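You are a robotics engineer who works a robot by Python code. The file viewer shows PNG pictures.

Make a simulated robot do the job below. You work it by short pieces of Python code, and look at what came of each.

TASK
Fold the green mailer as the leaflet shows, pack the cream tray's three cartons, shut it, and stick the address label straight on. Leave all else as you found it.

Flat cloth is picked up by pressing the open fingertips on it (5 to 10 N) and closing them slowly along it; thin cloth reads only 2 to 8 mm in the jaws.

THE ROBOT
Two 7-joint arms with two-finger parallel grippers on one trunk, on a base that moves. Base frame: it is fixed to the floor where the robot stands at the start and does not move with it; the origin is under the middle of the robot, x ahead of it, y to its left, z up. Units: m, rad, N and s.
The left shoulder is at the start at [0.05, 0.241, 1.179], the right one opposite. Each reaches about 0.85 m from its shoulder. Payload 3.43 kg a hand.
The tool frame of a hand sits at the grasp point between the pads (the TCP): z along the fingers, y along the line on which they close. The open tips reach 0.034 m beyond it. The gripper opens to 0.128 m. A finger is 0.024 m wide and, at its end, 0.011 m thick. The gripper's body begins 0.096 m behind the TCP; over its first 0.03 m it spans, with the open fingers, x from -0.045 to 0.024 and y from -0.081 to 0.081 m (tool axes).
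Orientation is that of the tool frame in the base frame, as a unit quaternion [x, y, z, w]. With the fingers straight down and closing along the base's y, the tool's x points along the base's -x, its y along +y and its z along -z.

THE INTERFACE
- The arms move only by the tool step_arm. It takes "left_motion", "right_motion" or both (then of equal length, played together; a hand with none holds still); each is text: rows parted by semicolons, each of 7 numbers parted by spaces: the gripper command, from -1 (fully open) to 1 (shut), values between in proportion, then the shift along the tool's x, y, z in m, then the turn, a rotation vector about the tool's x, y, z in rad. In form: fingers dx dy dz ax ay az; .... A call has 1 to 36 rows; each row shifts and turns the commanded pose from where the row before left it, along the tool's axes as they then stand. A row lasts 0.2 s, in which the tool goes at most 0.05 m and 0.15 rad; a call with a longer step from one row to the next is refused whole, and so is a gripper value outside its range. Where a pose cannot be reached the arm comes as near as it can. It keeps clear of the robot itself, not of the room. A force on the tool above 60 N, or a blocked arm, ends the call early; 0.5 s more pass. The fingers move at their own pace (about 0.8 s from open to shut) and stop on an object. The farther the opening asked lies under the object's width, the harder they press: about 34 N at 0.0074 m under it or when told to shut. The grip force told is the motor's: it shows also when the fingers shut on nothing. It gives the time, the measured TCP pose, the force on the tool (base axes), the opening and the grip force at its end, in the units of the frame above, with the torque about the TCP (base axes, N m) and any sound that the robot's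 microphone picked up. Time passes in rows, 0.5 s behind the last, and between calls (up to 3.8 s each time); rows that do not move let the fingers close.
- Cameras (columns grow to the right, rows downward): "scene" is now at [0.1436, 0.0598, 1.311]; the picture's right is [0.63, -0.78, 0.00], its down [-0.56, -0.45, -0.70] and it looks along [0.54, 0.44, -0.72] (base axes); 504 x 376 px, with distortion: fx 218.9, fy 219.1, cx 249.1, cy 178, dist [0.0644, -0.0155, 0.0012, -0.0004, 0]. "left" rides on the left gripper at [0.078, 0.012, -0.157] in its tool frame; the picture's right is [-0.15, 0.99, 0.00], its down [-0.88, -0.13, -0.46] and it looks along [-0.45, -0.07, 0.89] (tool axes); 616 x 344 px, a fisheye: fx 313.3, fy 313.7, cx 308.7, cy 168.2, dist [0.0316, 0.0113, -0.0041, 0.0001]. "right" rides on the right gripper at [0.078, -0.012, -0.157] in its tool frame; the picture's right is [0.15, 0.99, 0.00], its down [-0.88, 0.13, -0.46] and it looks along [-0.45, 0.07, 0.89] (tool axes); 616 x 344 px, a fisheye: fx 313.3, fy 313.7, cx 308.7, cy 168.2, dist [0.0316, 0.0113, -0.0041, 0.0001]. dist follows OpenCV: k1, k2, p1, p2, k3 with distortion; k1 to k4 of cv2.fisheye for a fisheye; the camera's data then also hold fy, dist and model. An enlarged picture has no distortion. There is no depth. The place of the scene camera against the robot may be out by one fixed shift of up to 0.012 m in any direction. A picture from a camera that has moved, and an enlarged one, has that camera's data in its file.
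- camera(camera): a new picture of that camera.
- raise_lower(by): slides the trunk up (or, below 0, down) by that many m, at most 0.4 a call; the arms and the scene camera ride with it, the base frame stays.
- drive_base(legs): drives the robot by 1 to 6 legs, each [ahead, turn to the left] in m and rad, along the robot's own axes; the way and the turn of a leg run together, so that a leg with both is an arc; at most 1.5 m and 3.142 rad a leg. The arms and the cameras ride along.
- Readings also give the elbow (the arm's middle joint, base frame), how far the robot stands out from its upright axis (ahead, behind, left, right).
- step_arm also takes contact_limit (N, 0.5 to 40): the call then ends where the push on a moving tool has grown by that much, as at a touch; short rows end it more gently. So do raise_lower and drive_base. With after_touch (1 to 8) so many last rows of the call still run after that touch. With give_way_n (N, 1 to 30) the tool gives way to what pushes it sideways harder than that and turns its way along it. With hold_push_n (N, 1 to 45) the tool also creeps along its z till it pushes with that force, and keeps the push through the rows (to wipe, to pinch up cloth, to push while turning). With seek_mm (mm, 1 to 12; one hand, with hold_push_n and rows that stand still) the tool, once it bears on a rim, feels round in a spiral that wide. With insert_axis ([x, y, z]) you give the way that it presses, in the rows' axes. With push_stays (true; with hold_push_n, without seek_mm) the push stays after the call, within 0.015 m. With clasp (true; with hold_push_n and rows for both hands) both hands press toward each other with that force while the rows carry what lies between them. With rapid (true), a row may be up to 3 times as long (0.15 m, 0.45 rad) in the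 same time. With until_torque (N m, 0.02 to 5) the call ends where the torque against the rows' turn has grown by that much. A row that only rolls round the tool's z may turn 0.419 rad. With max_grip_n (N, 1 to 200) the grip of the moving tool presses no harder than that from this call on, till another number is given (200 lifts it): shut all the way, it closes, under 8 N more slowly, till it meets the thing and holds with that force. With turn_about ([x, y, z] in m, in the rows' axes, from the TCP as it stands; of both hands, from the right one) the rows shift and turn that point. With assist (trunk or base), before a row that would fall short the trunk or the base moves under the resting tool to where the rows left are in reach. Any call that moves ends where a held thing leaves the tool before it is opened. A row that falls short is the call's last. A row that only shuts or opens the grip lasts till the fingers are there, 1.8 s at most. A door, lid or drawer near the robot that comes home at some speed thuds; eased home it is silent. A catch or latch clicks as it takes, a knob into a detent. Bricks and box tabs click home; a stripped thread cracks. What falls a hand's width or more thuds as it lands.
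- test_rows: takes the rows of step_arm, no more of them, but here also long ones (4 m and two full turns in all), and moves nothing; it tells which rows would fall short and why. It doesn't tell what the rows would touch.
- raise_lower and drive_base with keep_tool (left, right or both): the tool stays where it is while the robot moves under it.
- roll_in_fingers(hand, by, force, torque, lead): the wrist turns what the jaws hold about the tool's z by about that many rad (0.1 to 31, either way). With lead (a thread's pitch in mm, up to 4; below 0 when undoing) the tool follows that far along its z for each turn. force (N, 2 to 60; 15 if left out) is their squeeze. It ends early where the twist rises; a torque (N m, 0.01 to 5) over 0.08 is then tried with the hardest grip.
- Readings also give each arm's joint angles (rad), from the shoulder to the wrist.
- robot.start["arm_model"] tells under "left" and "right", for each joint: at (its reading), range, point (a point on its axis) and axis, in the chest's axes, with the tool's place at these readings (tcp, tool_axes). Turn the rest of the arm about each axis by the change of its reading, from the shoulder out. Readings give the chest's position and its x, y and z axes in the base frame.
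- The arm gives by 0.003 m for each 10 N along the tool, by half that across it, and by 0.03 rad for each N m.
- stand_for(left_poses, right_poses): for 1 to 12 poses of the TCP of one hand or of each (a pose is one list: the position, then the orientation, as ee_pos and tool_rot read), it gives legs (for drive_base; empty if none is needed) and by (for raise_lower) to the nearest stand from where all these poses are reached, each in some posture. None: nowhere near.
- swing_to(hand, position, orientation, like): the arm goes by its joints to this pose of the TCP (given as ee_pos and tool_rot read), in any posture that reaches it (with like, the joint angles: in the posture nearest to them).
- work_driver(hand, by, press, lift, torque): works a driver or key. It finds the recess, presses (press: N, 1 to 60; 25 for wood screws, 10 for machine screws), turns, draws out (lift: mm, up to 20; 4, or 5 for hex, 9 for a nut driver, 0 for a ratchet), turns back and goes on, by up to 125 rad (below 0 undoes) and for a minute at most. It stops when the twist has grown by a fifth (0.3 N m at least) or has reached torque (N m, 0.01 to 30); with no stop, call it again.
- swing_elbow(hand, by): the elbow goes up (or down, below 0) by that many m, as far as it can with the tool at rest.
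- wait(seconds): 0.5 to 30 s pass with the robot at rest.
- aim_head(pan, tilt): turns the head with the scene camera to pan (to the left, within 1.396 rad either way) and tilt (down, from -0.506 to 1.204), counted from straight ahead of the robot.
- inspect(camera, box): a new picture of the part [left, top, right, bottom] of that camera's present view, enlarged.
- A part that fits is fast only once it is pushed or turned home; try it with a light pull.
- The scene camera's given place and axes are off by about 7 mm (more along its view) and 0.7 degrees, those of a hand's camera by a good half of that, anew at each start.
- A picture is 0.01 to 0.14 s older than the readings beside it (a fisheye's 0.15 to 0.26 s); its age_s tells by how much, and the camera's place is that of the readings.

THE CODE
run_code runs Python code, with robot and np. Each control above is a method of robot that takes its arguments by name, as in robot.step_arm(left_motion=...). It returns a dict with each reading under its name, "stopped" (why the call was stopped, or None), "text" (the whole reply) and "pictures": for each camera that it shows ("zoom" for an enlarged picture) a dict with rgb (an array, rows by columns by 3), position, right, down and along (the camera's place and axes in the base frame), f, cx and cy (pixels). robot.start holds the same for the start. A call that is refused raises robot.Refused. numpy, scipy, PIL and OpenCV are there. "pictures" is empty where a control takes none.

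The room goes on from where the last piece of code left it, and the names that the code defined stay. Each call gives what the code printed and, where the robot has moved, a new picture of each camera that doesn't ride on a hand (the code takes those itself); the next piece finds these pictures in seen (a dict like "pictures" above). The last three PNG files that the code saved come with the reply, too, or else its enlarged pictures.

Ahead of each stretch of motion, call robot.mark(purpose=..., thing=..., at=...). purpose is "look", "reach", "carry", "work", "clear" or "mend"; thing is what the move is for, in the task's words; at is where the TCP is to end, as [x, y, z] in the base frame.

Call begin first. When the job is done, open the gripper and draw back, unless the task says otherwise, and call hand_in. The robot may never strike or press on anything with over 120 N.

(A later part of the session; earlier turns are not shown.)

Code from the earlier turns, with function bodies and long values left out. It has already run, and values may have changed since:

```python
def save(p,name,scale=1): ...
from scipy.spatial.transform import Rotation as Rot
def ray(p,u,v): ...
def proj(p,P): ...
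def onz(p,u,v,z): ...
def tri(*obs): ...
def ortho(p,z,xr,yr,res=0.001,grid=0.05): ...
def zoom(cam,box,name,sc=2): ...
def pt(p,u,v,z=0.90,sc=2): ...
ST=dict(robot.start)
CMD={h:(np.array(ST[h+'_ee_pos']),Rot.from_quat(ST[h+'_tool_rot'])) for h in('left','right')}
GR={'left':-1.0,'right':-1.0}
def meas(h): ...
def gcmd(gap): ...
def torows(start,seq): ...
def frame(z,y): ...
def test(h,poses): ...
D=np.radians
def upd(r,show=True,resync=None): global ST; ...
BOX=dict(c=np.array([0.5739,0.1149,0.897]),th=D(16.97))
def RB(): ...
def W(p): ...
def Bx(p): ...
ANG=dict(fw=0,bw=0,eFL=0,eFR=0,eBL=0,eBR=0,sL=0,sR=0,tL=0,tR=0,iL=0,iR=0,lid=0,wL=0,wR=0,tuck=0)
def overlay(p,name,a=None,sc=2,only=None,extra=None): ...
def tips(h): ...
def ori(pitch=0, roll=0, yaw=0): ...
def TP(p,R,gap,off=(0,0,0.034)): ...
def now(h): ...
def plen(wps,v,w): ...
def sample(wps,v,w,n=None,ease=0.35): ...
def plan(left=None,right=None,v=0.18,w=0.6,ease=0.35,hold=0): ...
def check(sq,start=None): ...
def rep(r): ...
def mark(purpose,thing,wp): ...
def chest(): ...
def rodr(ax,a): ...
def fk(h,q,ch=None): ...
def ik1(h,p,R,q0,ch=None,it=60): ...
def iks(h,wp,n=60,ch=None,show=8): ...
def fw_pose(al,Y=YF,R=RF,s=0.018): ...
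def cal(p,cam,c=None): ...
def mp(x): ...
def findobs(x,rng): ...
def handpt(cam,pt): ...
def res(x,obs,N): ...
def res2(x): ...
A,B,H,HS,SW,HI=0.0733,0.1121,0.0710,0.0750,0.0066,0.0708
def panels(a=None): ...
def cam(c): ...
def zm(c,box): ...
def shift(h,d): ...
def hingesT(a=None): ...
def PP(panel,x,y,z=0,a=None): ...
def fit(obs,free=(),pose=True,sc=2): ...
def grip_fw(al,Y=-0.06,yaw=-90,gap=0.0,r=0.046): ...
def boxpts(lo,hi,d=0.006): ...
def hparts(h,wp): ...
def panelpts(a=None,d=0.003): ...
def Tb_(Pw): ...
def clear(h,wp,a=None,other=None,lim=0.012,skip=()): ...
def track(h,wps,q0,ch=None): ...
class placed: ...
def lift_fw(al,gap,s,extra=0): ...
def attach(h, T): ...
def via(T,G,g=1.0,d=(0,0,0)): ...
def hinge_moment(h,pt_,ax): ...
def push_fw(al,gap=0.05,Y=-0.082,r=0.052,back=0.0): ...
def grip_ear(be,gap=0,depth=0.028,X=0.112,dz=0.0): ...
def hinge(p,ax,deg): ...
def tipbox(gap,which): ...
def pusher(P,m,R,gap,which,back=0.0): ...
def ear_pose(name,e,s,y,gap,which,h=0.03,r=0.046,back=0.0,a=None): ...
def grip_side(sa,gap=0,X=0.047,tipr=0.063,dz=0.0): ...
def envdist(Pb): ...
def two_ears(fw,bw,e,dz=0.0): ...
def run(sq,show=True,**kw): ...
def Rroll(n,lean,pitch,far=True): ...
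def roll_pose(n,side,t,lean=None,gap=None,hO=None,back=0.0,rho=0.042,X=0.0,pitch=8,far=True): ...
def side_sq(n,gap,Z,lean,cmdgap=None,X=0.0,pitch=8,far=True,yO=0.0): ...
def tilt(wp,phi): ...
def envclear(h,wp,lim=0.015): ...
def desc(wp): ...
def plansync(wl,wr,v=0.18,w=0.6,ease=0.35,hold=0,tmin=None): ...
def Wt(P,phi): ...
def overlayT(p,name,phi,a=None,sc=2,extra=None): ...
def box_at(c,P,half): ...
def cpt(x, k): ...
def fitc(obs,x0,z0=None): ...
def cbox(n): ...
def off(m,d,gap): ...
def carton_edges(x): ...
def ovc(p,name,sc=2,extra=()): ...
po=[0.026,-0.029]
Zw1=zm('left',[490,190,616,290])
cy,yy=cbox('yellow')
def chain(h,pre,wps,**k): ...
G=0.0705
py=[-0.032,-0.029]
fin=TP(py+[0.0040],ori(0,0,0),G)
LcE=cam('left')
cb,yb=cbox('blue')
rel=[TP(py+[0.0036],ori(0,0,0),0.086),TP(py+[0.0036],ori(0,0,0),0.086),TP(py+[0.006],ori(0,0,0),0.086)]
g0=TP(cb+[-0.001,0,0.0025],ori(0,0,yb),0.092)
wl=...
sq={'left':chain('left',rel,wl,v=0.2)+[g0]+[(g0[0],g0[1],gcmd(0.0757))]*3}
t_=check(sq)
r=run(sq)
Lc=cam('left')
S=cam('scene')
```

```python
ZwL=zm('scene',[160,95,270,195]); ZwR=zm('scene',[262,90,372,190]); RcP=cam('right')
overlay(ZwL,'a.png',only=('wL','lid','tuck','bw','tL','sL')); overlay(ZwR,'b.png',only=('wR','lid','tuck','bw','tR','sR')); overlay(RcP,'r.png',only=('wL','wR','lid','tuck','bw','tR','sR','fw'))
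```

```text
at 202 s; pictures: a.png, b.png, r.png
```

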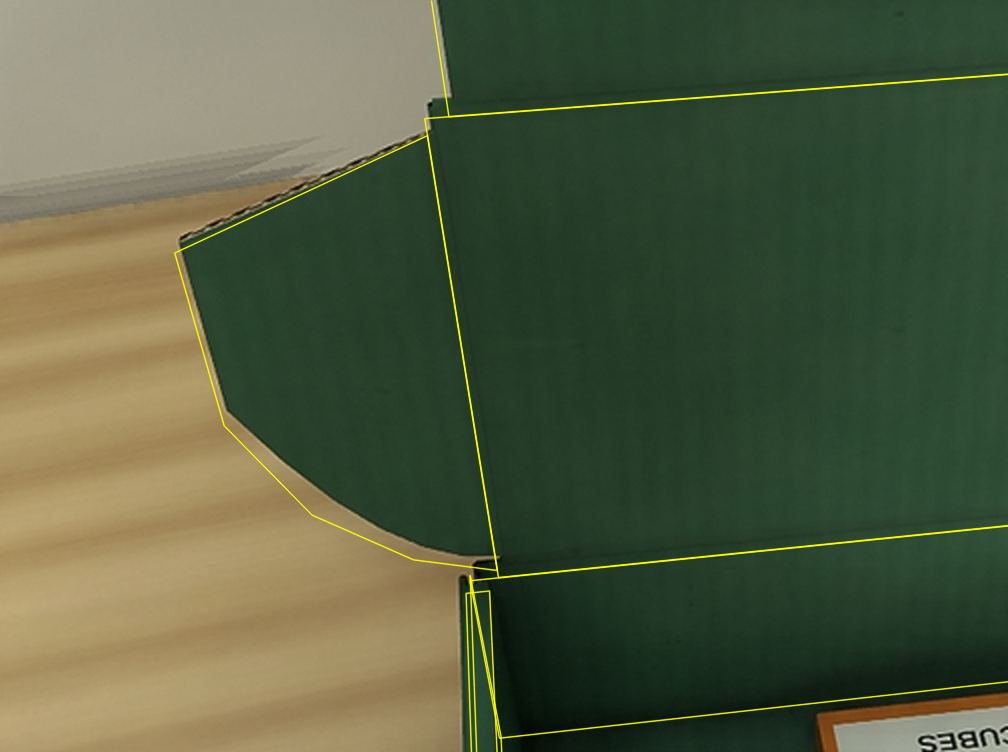

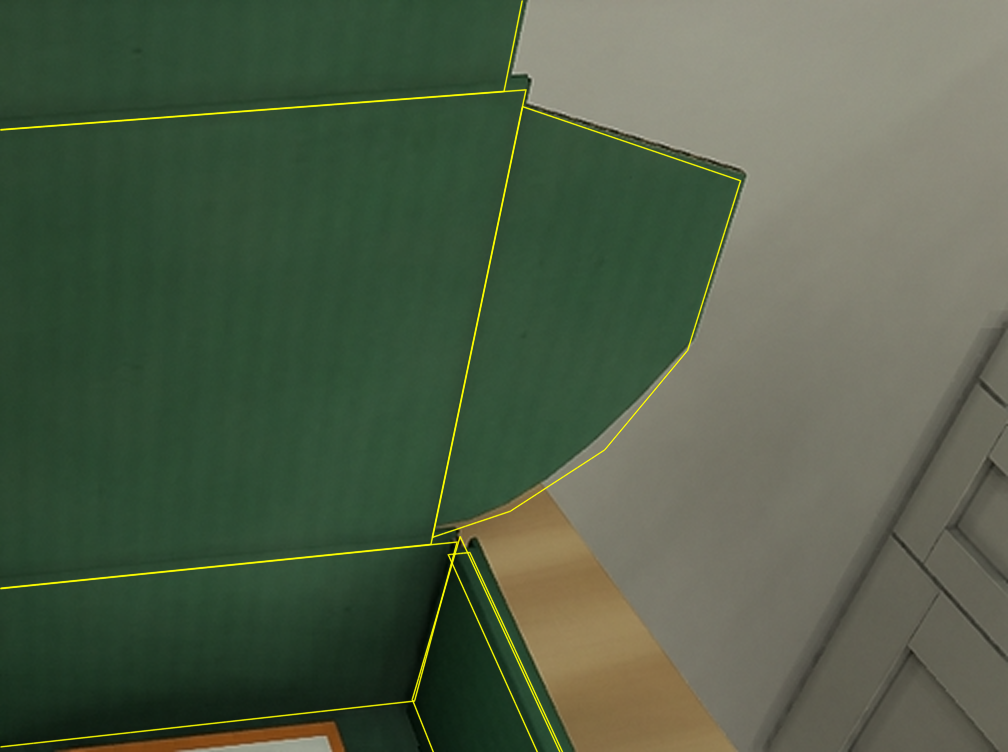

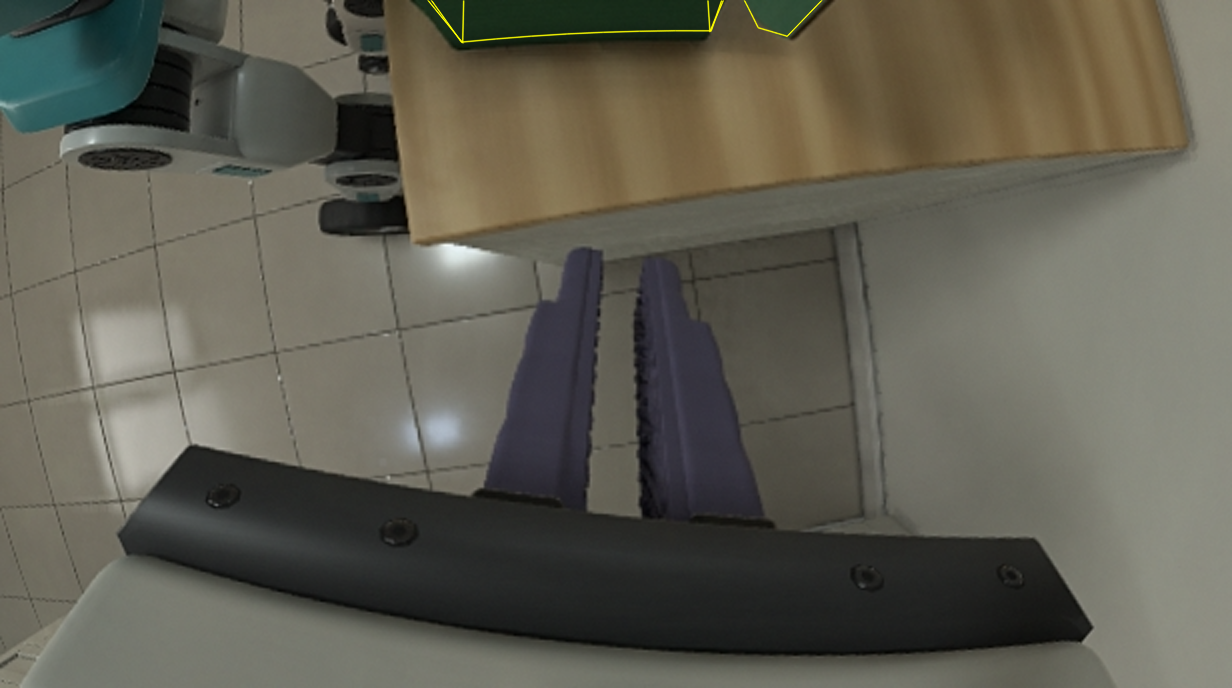

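```python
G=0.0757; pb=[-0.0045,0.055]
wl=[TP(cb+[-0.001,-0.001,0.04],ori(0,0,yb),G),TP([-0.018,0.35,0.10],ori(0,0,12),G),TP([-0.02,0.21,0.12],ori(0,0,58),G),TP([-0.012,0.095,0.112],ori(0,0,87),G),TP([-0.006,0.057,0.07],ori(0,0,90),G),TP(pb+[0.012],ori(0,0,90),G)]
sq=plan(left=wl,v=0.2,w=0.7); fin=TP(pb+[0.0022],ori(0,0,90),G); sq['left']+=[TP(pb+[0.005],ori(0,0,90),G),fin]
print(len(sq['left']),check(sq))
for q in sq['left'][3:]:
    print(desc(q)[:30],clear('left',q,lim=0.016,skip=('cartons',)))
```

```text
19 every row is in reach
tip [-0.0187  0.3428  0.1023]  []
tip [-0.0202  0.3212  0.1081]  []
tip [-0.0209  0.2989  0.1128]  []
tip [-0.0211  0.2758  0.1163]  []
tip [-0.0208  0.2517  0.1186]  []
tip [-0.0203  0.2264  0.1198]  []
tip [-0.0197  0.1995  0.1199]  []
tip [-0.0183  0.1689  0.119 ]  []
tip [-0.0161  0.1367  0.1169]  []
tip [-0.0132  0.1058  0.1136]  []
tip [-0.0093  0.0752  0.1   ]  []
tip [-0.0058  0.0567  0.0653]  ['body-lid 13', 'body-tuck 15', 'body-wL 13']
tip [-0.0046  0.0552  0.0304]  ['body-lid 9', 'body-tuck 14', 'body-wL 9', 'f+-fw 15']
tip [-0.0045  0.055   0.012 ]  ['body-lid 6', 'body-wL 7', 'f+-base 13', 'f+-fw 14', 'f+-table 14', 'f--base 13', 'f--table 14']
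tip [-0.0045  0.055   0.005 ]  ['body-lid 6', 'body-wL 6', 'f+-base 6', 'f+-fw 14', 'f+-table 7', 'f--base 6', 'f--table 7']
tip [-0.0045  0.055   0.0022]  ['body-lid 5', 'body-wL 6', 'f+-base 3', 'f+-fw 14', 'f+-table 4', 'f--base 3', 'f--table 4']
at 202 s; pictures: scene
```

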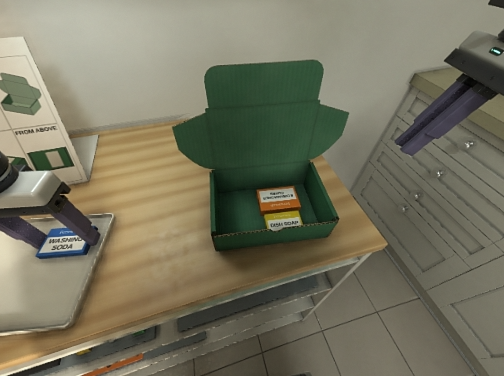

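```python
mark('carry','blue carton into the green mailer',fin)
r=run(sq)
Lc=cam('left'); LcG=Lc; overlay(Lc,'l.png')
```

```text
t 206.1 stopped: None ["left joints allow a turn about the tool's z of: [2.793, -3.142]"]
  left tip [-0.0055  0.0538  0.003 ] err [-0.0009 -0.0014  0.0008] 0.007 F [-0.5  0.9  0. ] T [ 0.03  0.01 -0.01] gap 0.0795 grip 16.7 q [1.546, 0.157, -1.616, 1.602, -1.592, 1.525, -0.124]
  right tip [ 0.019  -0.2539  0.138 ] err [-0.0012  0.001  -0.002 ] 0.007 F [-0.6  0.6  1. ] T [0.   0.   0.02] gap 0.0122 grip 0.1 q [1.436, 1.222, -1.103, 1.639, -1.237, 1.742, -0.908]
  chest [0.172, 0.0371, 1.1793]
at 206 s; pictures: scene, l.png
```

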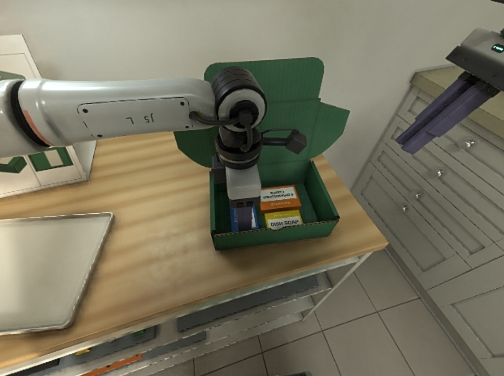

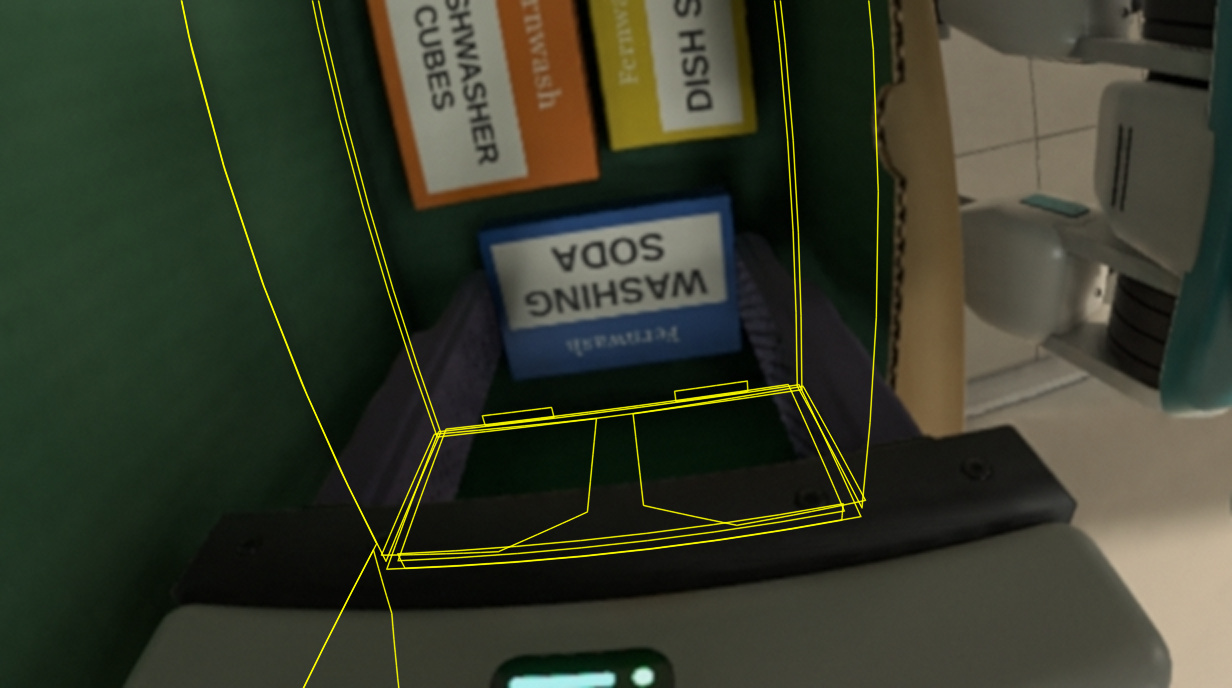

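```python
XL=A+H
def grip_wing(a,gap,w=0.040,s=0.092,dn=0.0):
    T=hingesT(a)['wL']; tip=(T@[XL+s,0.103+w,-0.0015+dn,1])[:3]; z=-T[:3,0]; x=-T[:3,1]; R=Rot.from_matrix(np.stack([x,np.cross(z,x),z],1))
    return TP(tip,R,gap)
RPUSH=ori(0,-20,-90)
def push_wing(a,back=0.0,w=0.046,s=0.098,R=None):
    R=RPUSH if R is None else R
    T=hingesT(a)['wR']; P=(T@[XL+s,-0.103-w,-0.003,1])[:3]; m=-T[:3,2]
    C=R.apply(np.array([(x,y,z) for x in(-.0112,.0112) for y,z in((-.010,.033),(.010,.033))])); k=np.argmin(C@(m+np.array([1,-1,0])*0.15)); 
    tcp=P-C[k]; tcp=tcp+m*(back-((tcp+C-P)@m).min())
    return (W(tcp),RB()*R,gcmd(0.0))
stages=[(-4,0),(-6,15),(-7,30),(-8,45),(-8,60),(-8,75),(-7,88),(-3,94),(10,95),(25,95),(40,94),(52,93)]
WLs=[];WRs=[]
for lid,ph in stages:
    a={'lid':lid,'wL':ph,'wR':ph}; l=grip_wing(a,0.0); r_=push_wing(a); WLs.append(l); WRs.append(r_)
    print(lid,ph,desc(l)[:30],clear('left',l,a,other=r_,skip=('wL',)),'|',desc(r_)[:30],clear('right',r_,a))
m,qs=track('left',WLs,np.array(ST['left_joint angles'])); print(m); [print(np.round(q,2),np.round(Bx(fk('left',q)[2][3]),2),np.round(Bx(fk('left',q)[2][5]),2)) for q in qs]
m,qs=track('right',WRs,np.array(ST['right_joint angles'])); print(m,np.round(qs[0],2),np.round(qs[-1],2))
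```

```text
-4 0 tip [0.0854 0.143  0.161 ] z [ [] | tip [ 0.0975 -0.1592  0.162 ]  ['f+-wR 10', 'f--wR 1']
-6 15 tip [0.0783 0.1416 0.162 ] z [ [] | tip [ 0.0891 -0.158   0.1632]  ['f+-wR 11', 'f--wR 0']
-7 30 tip [0.0704 0.1376 0.1635] z [ [] | tip [ 0.0797 -0.1538  0.1649]  ['f+-wR 10', 'f--wR 1']
-8 45 tip [0.0639 0.1313 0.165 ] z [ [] | tip [ 0.0718 -0.1468  0.1667]  ['f+-wR 8', 'f--wR 1']
-8 60 tip [0.0576 0.123  0.1661] z [ [] | tip [ 0.0643 -0.1375  0.168 ]  ['f+-wR 6', 'f--wR 1']
-8 75 tip [0.0537 0.1134 0.1668] z [ [] | tip [ 0.0594 -0.1265  0.1688]  ['f+-wR 4', 'f--wR 1']
-7 88 tip [0.0507 0.1044 0.1666] z [ [] | tip [ 0.0558 -0.1163  0.1687]  ['f+-wR 2', 'f--wR 1']
-3 94 tip [0.044  0.1002 0.1646] z [ [] | tip [ 0.0484 -0.1129  0.1663]  ['f+-wR 2', 'f--wR 2']
10 95 tip [0.0235 0.0995 0.155 ] z [ [] | tip [ 0.0265 -0.1124  0.1553]  ['f+-wR 1', 'f--wR 2']
25 95 tip [0.0032 0.0995 0.1386] z [ [] | tip [ 0.0051 -0.1123  0.1369]  ['f+-wR 2', 'f--wR 2']
40 94 tip [-0.0123  0.1002  0.1174]  [] | tip [-0.0109 -0.1126  0.1135]  ['f+-lid 11', 'f+-wR 2', 'f--wR 2']
52 93 tip [-0.0204  0.1009  0.098 ]  [] | tip [-0.0189 -0.1129  0.0924]  ['f+-lid 11', 'f+-wR 2', 'f--wR 2']
0.13340070093008416
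[ 1.79  0.23 -1.48  1.16 -1.34  1.84 -0.59] [-0.07  0.37  0.36] [0.11 0.14 0.43]
[ 1.79  0.22 -1.49  1.14 -1.31  1.86 -0.33] [-0.07  0.37  0.37] [0.12 0.14 0.43]
[ 1.8   0.22 -1.5   1.15 -1.28  1.86 -0.05] [-0.07  0.37  0.37] [0.11 0.14 0.43]
[ 1.81  0.2  -1.52  1.15 -1.24  1.86  0.22] [-0.07  0.36  0.37] [0.11 0.13 0.43]
[ 1.83  0.19 -1.53  1.16 -1.22  1.84  0.51] [-0.07  0.36  0.38] [0.1  0.12 0.43]
[ 1.84  0.17 -1.55  1.16 -1.2   1.82  0.78] [-0.07  0.35  0.38] [0.1  0.11 0.43]
[ 1.86  0.16 -1.57  1.18 -1.18  1.8   1.03] [-0.07  0.35  0.38] [0.09 0.1  0.43]
[ 1.88  0.19 -1.59  1.3  -1.21  1.73  1.21] [-0.08  0.36  0.39] [0.07 0.1  0.43]
[ 1.95  0.29 -1.62  1.68 -1.34  1.57  1.47] [-0.09  0.39  0.41] [-0.01  0.1   0.42]
[ 2.02  0.32 -1.69  2.02 -1.57  1.46  1.79] [-0.1   0.4   0.43] [-0.1   0.1   0.39]
[ 2.07  0.22 -1.81  2.27 -1.87  1.47  2.16] [-0.1   0.37  0.44] [-0.18  0.1   0.33]
[ 2.05  0.04 -1.95  2.38 -2.11  1.6   2.46] [-0.09  0.31  0.43] [-0.23  0.1   0.27]
0.22082170195225537 [ 1.54  0.82 -1.12  1.4  -1.37  1.79 -0.93] [ 1.34  1.07 -1.13  2.02 -1.36  1.55 -0.62]
at 206 s; pictures: none, as the robot has not moved
```

```python
a0={'lid':-4}
rel=[TP(pb+[0.002],ori(0,0,90),0.088),TP(pb+[0.002],ori(0,0,90),0.088),TP(pb+[0.005],ori(0,0,90),0.088)]
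preW=grip_wing(a0,0.03,s=0.142)
wl=[TP([-0.005,0.055,0.045],ori(0,0,90),0.088),TP([-0.004,0.066,0.098],ori(0,0,90),0.088),TP([0.004,0.125,0.17],ori(0,0,90),0.05),TP([0.045,0.143,0.212],ori(-3,0,90),0.03),preW]
preR=push_wing(a0,back=0.012)
wr=[now('right'),now('right'),TP([0.07,-0.24,0.15],ori(0,-21,-94),0.0),TP([0.112,-0.20,0.16],RPUSH,0.0),preR]
sv=(dict(CMD),dict(GR)); CMD['left']=rel[-1][:2]; GR['left']=rel[-1][2]
s2=plansync(wl,wr,v=0.17,w=0.7); CMD.update(sv[0]); GR.update(sv[1])
sq={'left':rel+s2['left'],'right':[now('right')]*3+s2['right']}
print(len(sq['left']),check(sq))
for l,r_ in zip(sq['left'][2:],sq['right'][2:]): print(desc(l)[:30],clear('left',l,other=r_,lim=0.014),'|',desc(r_)[:30],clear('right',r_,lim=0.014))
full={'left':sq['left'][::2]+[preW]+WLs,'right':sq['right'][::2]+[preR]+WRs}; print(check(full))
```

```text
14 every row is in reach
tip [-0.0045  0.055   0.005 ]  ['body-lid 6', 'body-wL 6', 'f+-base 6', 'f+-fw 8', 'f+-table 7', 'f--base 6', 'f--table 7'] | tip [ 0.02  -0.255  0.14 ] z [ []
tip [-0.0046  0.0549  0.0184]  ['body-lid 7', 'body-wL 8', 'f+-fw 8'] | tip [ 0.02  -0.255  0.14 ] z [ []
tip [-0.005   0.055   0.0468]  ['body-lid 11', 'body-wL 11'] | tip [ 0.02  -0.255  0.14 ] z [ []
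tip [-0.0047  0.0598  0.0776]  ['body-lid 13', 'body-tuck 14', 'body-wL 14'] | tip [ 0.02  -0.255  0.14 ] z [ []
tip [-0.0037  0.0692  0.1055]  [] | tip [ 0.0208 -0.2549  0.1401]  []
tip [-0.0021  0.0875  0.1302]  [] | tip [ 0.0336 -0.2523  0.1425]  []
tip [0.0008 0.1102 0.1531] z [ [] | tip [ 0.0545 -0.2465  0.1467]  []
tip [0.0056 0.1284 0.1754] z [ [] | tip [ 0.0745 -0.2374  0.1511]  []
tip [0.0245 0.1386 0.2015] z [ [] | tip [ 0.0986 -0.2191  0.1571]  []
tip [0.0494 0.1436 0.212 ] z [ [] | tip [ 0.1132 -0.1956  0.1601]  []
tip [0.0763 0.1442 0.2115] z [ [] | tip [ 0.1131 -0.1715  0.1607]  []
tip [0.0906 0.143  0.2107] z [ [] | tip [ 0.1094 -0.1592  0.1607]  ['f--wR 11']
every row is in reach
at 206 s; pictures: scene
```

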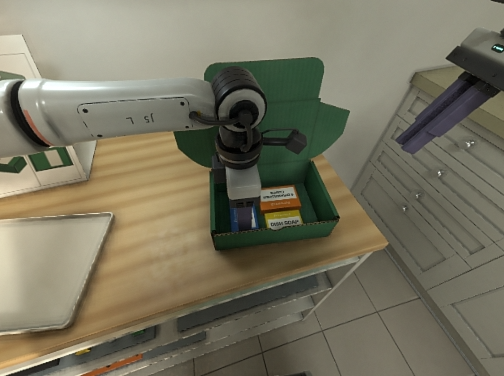

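```python
mark('reach','lid wings of the green mailer',preW)
r=run(sq)
Lc=cam('left'); LcH=Lc; Rc=cam('right'); RcH=Rc
LzH=zm('left',[200,0,420,220]); RzH=zm('right',[200,0,420,220])
on=('wL','wR','lid','tuck','bw','tL','sL','tR','sR','fw')
overlay(LzH,'l.png',only=on,extra=tips('left')); overlay(RzH,'r.png',only=on,extra=tips('right'))
```

```text
t 209.7 stopped: None ["left joints allow a turn about the tool's z of: [2.269, -3.84]", "right joints allow a turn about the tool's z of: [4.014, -1.92]"]
  left tip [0.09   0.1433 0.2105] err [-0.0005  0.0002 -0.0002] 0.007 F [ 0.7  1.5 -0.3] T [0.   0.04 0.  ] gap 0.0301 grip 0.0 q [1.941, 0.173, -1.602, 1.019, -1.189, 1.857, -0.679]
  right tip [ 0.1091 -0.158   0.161 ] err [-0.0004  0.0011  0.0002] 0.003 F [0.5 0.2 0.5] T [-0.05 -0.   -0.01] gap 0.0 grip 25.4 q [1.546, 0.798, -1.138, 1.344, -1.377, 1.778, -0.962]
  chest [0.1724, 0.0377, 1.1804]
at 210 s; pictures: scene, l.png, r.png
```

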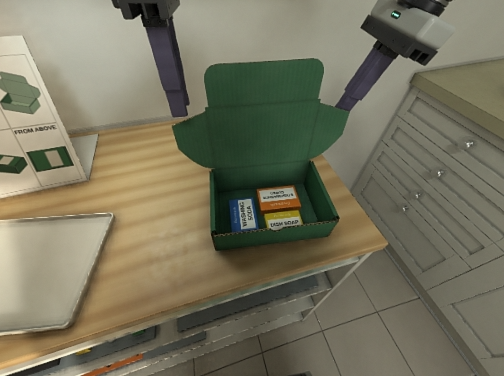

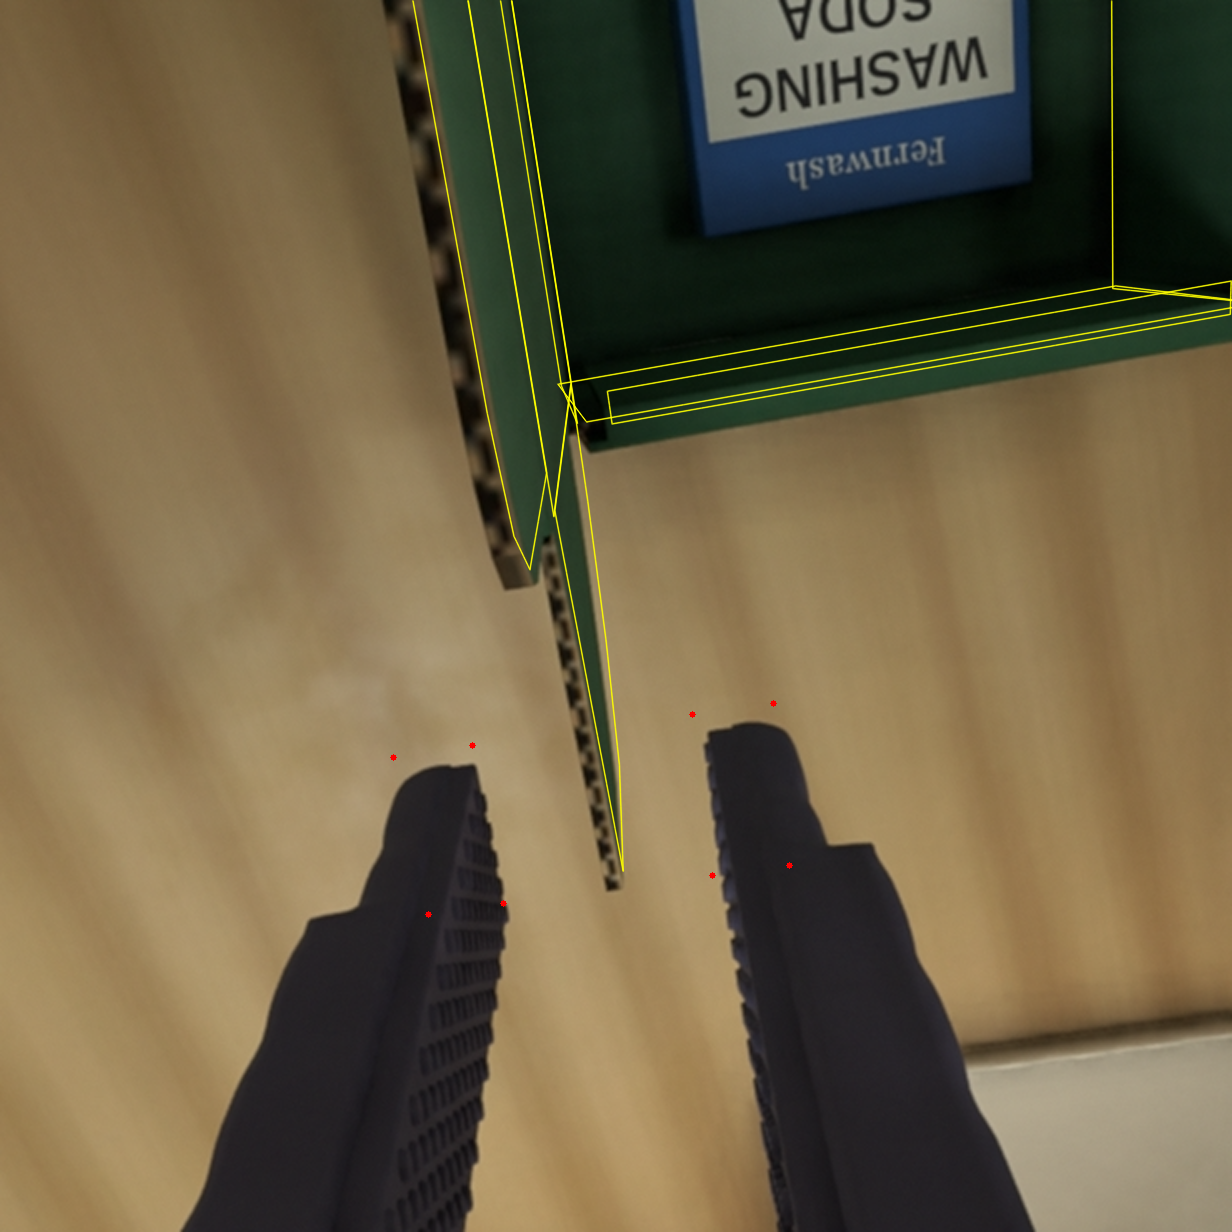

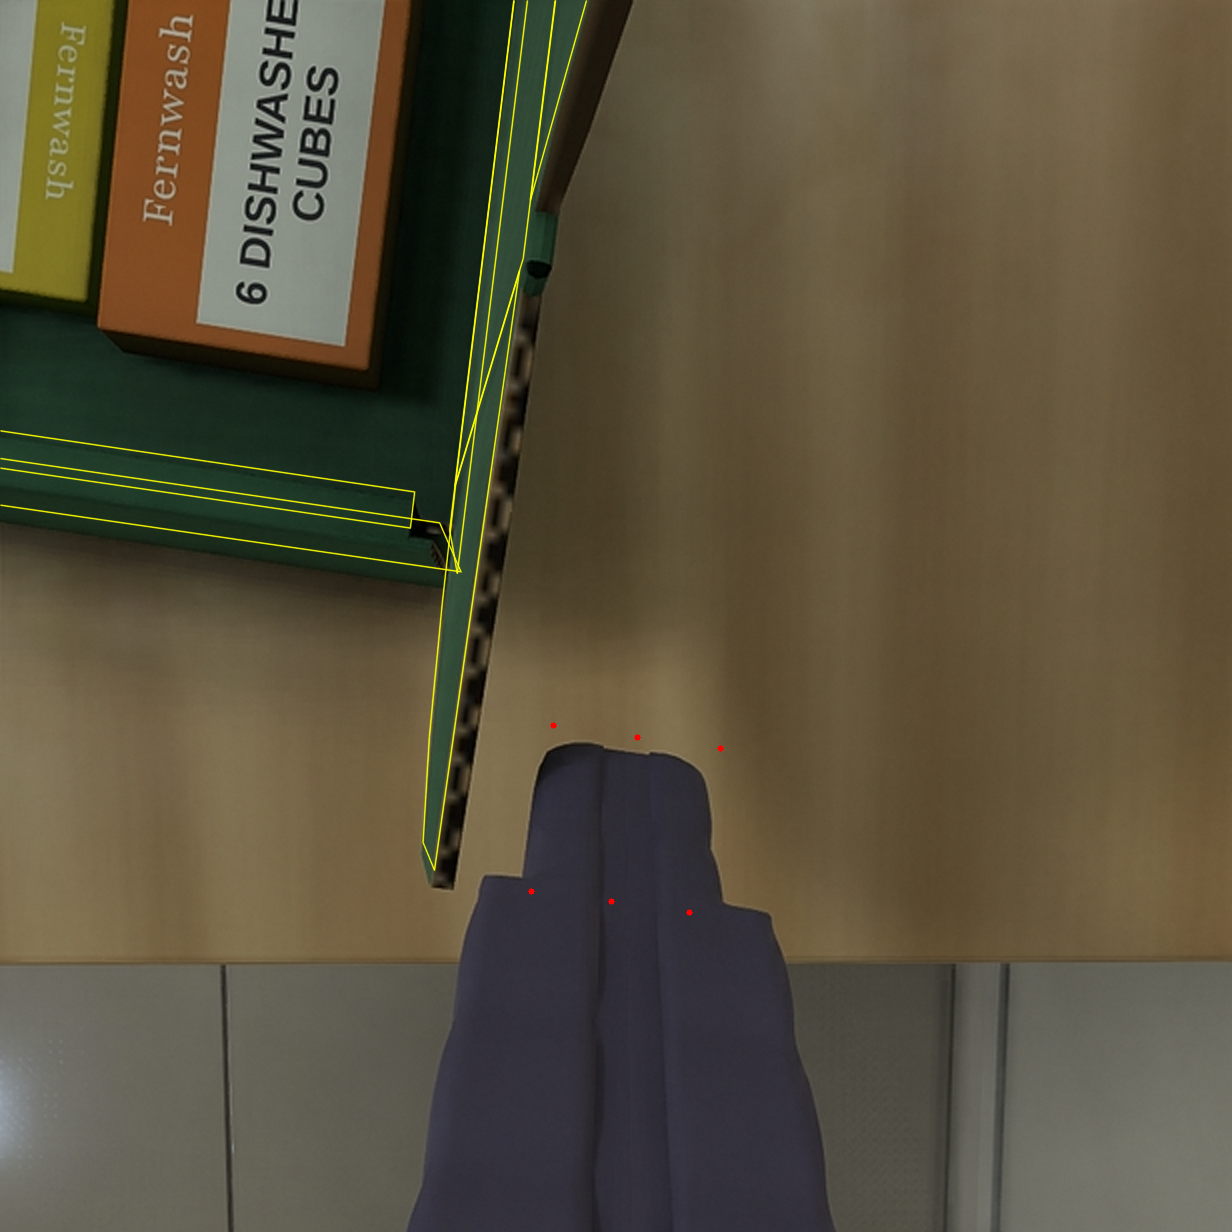

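```python
def t2(*o):
    P,e=tri(*[(p,(u+.5)/2-.5,(v+.5)/2-.5) for p,u,v in o]); return Bx(P),np.round(np.array(e)*1000,1)
print('wL corner',t2((LzH,622,888),(ZwL,181,247)),PP('wL',.2554,.1662))
print('wR corner',t2((RzH,433,886),(ZwR,744,177)),PP('wR',.2554,-.1662))
print('wR root top',t2((RzH,521,293),(ZwR,527,106)),PP('wR',.280,-.103))
print('lid corner R',t2((RzH,538,266),(ZwR,530,80)),PP('lid',.2842,-.103,-.0015))
print('sL back top',t2((LzH,590,451),(ZwL,462,577)),PP('sL',.0726,B+HS,-.003))
print('sR back top',t2((RzH,430,541),(ZwR,470,541)),PP('sR',.0726,-B-HS,0))
S=cam('scene'); Zbox=zm('scene',[195,150,355,270]); overlay(Zbox,'a.png',only=('fw','bw','tL','tR','base'))
```

```text
wL corner (array([0.0865, 0.1662, 0.1819]), array([2., 2.])) [0.0859 0.1662 0.1801]
wR corner (array([ 0.0863, -0.1678,  0.1806]), array([0.4, 0.4])) [ 0.0859 -0.1662  0.1801]
wR root top (array([ 0.089 , -0.1048,  0.204 ]), array([0.2, 0.2])) [ 0.0885 -0.103   0.2046]
lid corner R (array([ 0.0905, -0.1041,  0.2103]), array([0.2, 0.2])) [ 0.0904 -0.103   0.2086]
sL back top (array([0.0726, 0.1147, 0.0733]), array([1.9, 1.9])) [0.0726 0.1136 0.0735]
sR back top (array([ 0.0713, -0.1138,  0.0722]), array([0.2, 0.2])) [ 0.0726 -0.1106  0.0735]
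at 210 s; pictures: a.png
```

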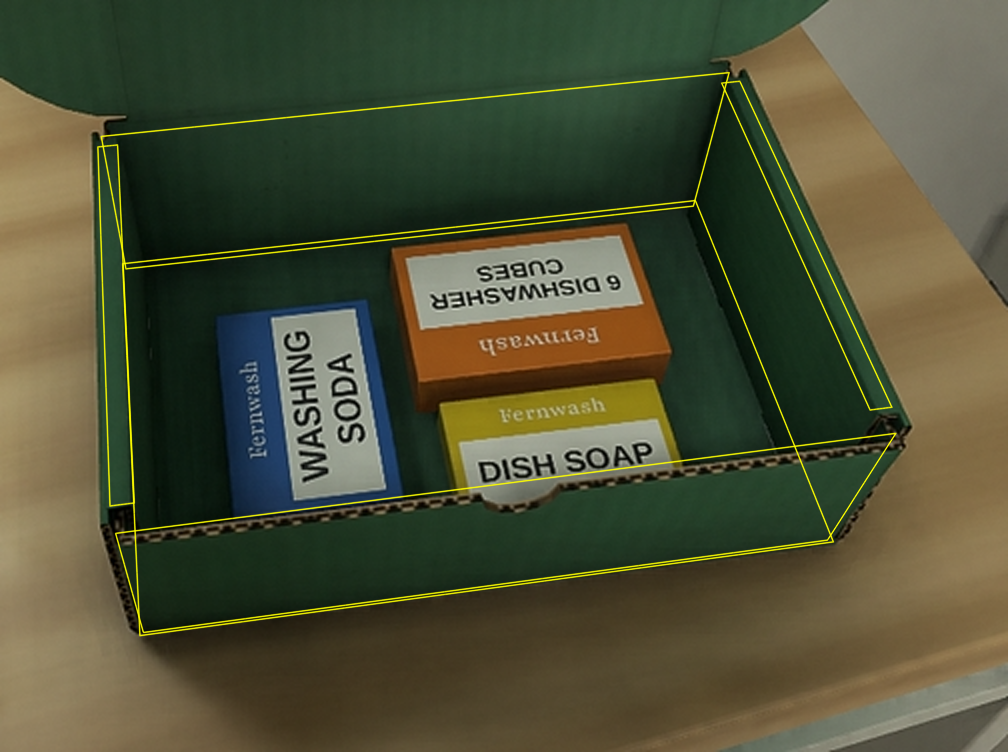

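```python
ANG['fw']=86.5
g=grip_wing(a0,0.02,dn=-0.0003)
s1=plansync([g],[push_wing(a0,back=0.002)],v=0.09)
gc=(g[0],g[1],1.0)
s1['left']+=[gc]*3; s1['right']+=[s1['right'][-1]]*3
mark('reach','left lid wing of the green mailer',g)
r=run(s1); assert not r['stopped'] and 0.001<ST['left_finger_gap']<0.005
sq=plansync(WLs[1:8],WRs[1:8],v=0.1,w=0.55)
print(len(sq['left']),check(sq))
mark('work','lid wings of the green mailer',WLs[7])
r=run(sq)
a={'lid':-3,'wL':94,'wR':94}
S=cam('scene'); Zb=zm('scene',[170,80,390,260]); overlay(Zb,'a.png',a,only=on); Lc=cam('left'); overlay(Lc,'l.png',a,only=on); Rc=cam('right'); overlay(Rc,'r.png',a,only=on)
```

```text
t 212.6 stopped: None ["left joints allow a turn about the tool's z of: [2.443, -4.014]", "right joints allow a turn about the tool's z of: [4.014, -2.094]"]
  left tip [0.0852 0.1435 0.1615] err [-0.0005  0.0004  0.0006] 0.003 F [1.2 1.7 0.3] T [-0.05 -0.12  0.07] gap 0.0017 grip 33.9 q [1.869, 0.23, -1.625, 1.166, -1.227, 1.759, -0.614]
  right tip [ 0.0985 -0.1576  0.1614] err [-0.001   0.0015 -0.0004] 0.003 F [-0.1 -0.2  0.3] T [ 0.02 -0.03 -0.02] gap 0.0 grip 24.9 q [1.538, 0.826, -1.131, 1.396, -1.365, 1.777, -0.937]
  chest [0.1726, 0.0379, 1.1804]
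17 every row is in reach
t 216.3 stopped: None ["left joints allow a turn about the tool's z of: [4.189, -2.269]", "right joints allow a turn about the tool's z of: [3.665, -2.269]"]
  left tip [0.0439 0.1013 0.1641] err [-0.0002  0.0009 -0.0005] 0.010 F [-0.2 -0.4 -1. ] T [ 0.25 -0.09 -0.16] gap 0.0017 grip 34.1 q [2.019, 0.175, -1.791, 1.302, -1.037, 1.613, 1.141]
  right tip [ 0.0466 -0.1126  0.1659] err [-0.0019  0.0002 -0.0005] 0.004 F [0.1 0.5 0.3] T [-0.   -0.04 -0.02] gap 0.0 grip 25.1 q [1.52, 0.869, -1.105, 1.677, -1.314, 1.737, -0.702]
  chest [0.1721, 0.0371, 1.1787]
at 216 s; pictures: scene, a.png, l.png, r.png
```

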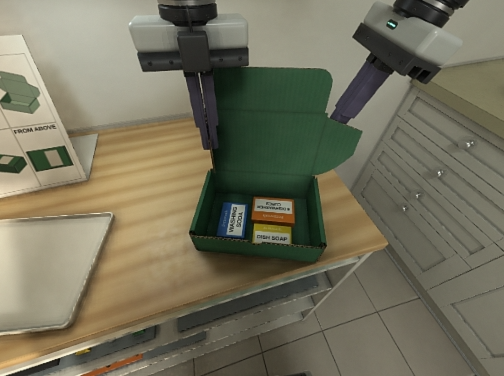

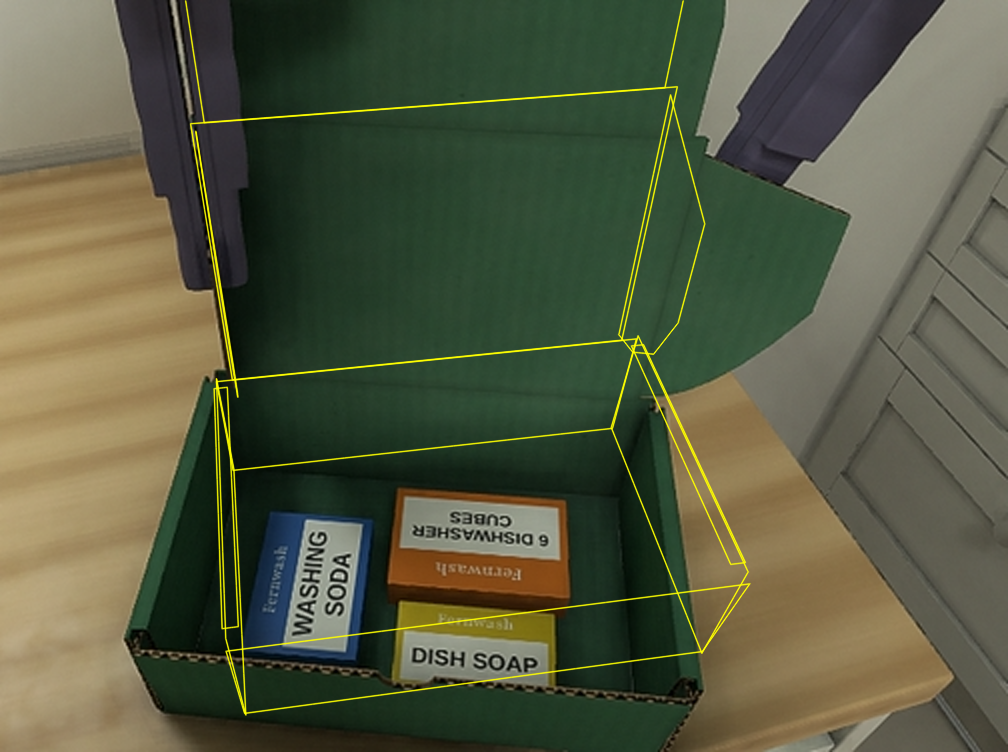

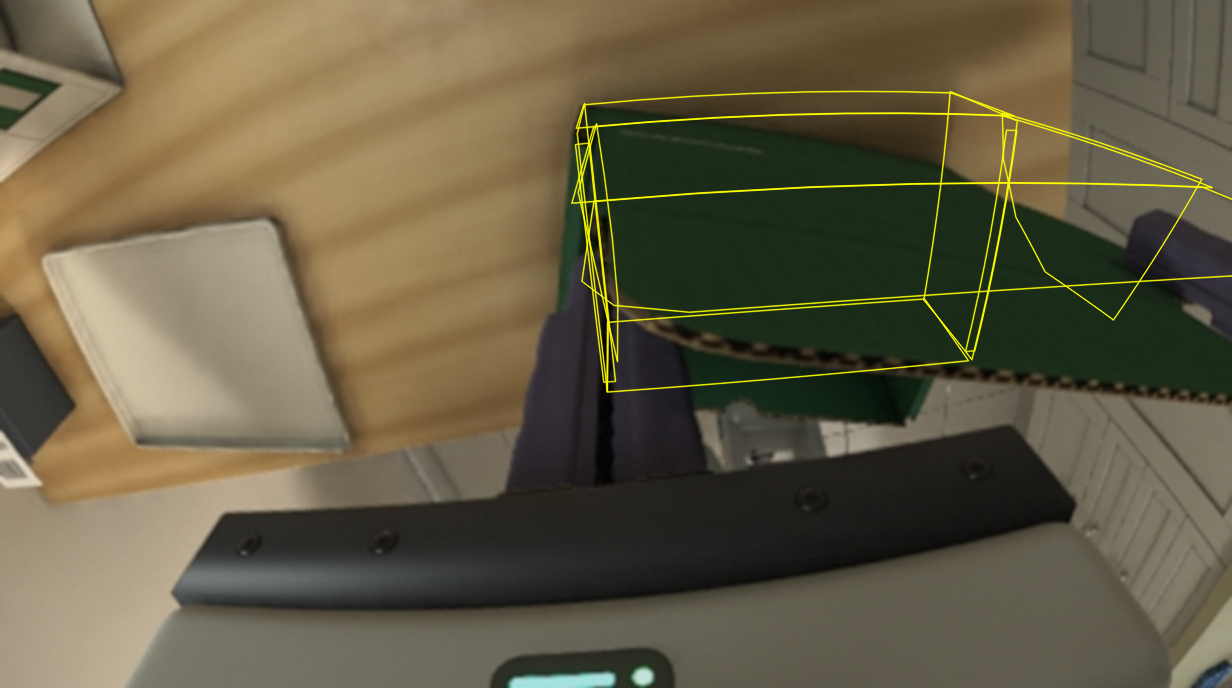

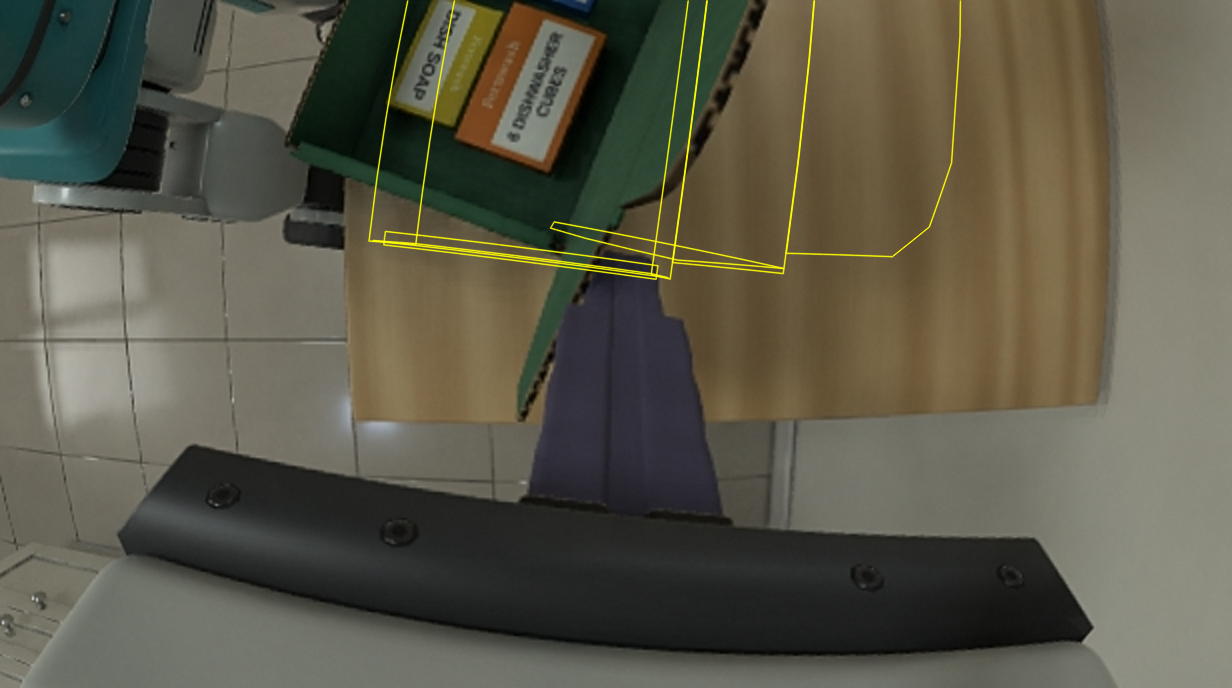

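```python
BOX0={'c':BOX['c'].copy(),'th':BOX['th']}
RcI=Rc; ZbI=Zb
GL=attach('left',hingesT({'lid':-3,'wL':94})['wL'])
obs=[(Zb,'fw',(-A-H,B-.001),(134,648)),(Zb,'fw',(-A-H,-B+.001),(698,696)),(Zb,'wR',(.2554,-.1672),(849,217)),(Zb,'wR',(.2075,-.1672),(812,312)),(Zb,'lid',(.2862,-.104),(708,140)),(Zb,'sL',(.0726,B+HS),(211,378)),(Zb,'sR',(.0726,-B-HS),(661,408)),
 (Rc,'wR',(.2554,-.1672),(521,419)),(Rc,'wR',(.280,-.104),(607,229)),(Rc,'fw',(-A-H,-B+.001),(291,146)),(Rc,'sR',(.0726,-B-HS),(556,250))]
BOX['th']-=D(15); BOX['c']=BOX['c']+np.array([-0.03,0.012,0]); ANG['wL']=109
fit(obs,free=('lid','wR'))
print(np.degrees(BOX['th']-BOX0['th']))
overlay(Zb,'a.png',only=on); overlay(Rc,'r.png',only=on)
print('corners in table frame',Tb_(W(np.array([[-A,-B,0],[-A,B,0],[A,-B,0]]))))
print('L crease now',W(PP('lid',XL+0.09,0.103,-.0015)),'was',BOX0['c']+Rot.from_euler('z',BOX0['th']).apply(PP('lid',XL+0.09,0.103,-.0015,{'lid':-3})))
```

```text
box [0.5697 0.0991 0.8828] 3.89 {'lid': -3.6, 'wR': 1.0} res [1.7 3.3 3.5 2.6 3.1 0.3 3.5 1.7 2.  3.6 5.3]
-13.313190573260334
corners in table frame [[-0.0033  0.1588  0.002 ]
 [ 0.0776  0.3678  0.002 ]
 [ 0.1334  0.1058  0.002 ]]
L crease now [0.647  0.2076 1.0418] was [0.6473 0.2078 1.0419]
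at 216 s; pictures: a.png, r.png
```

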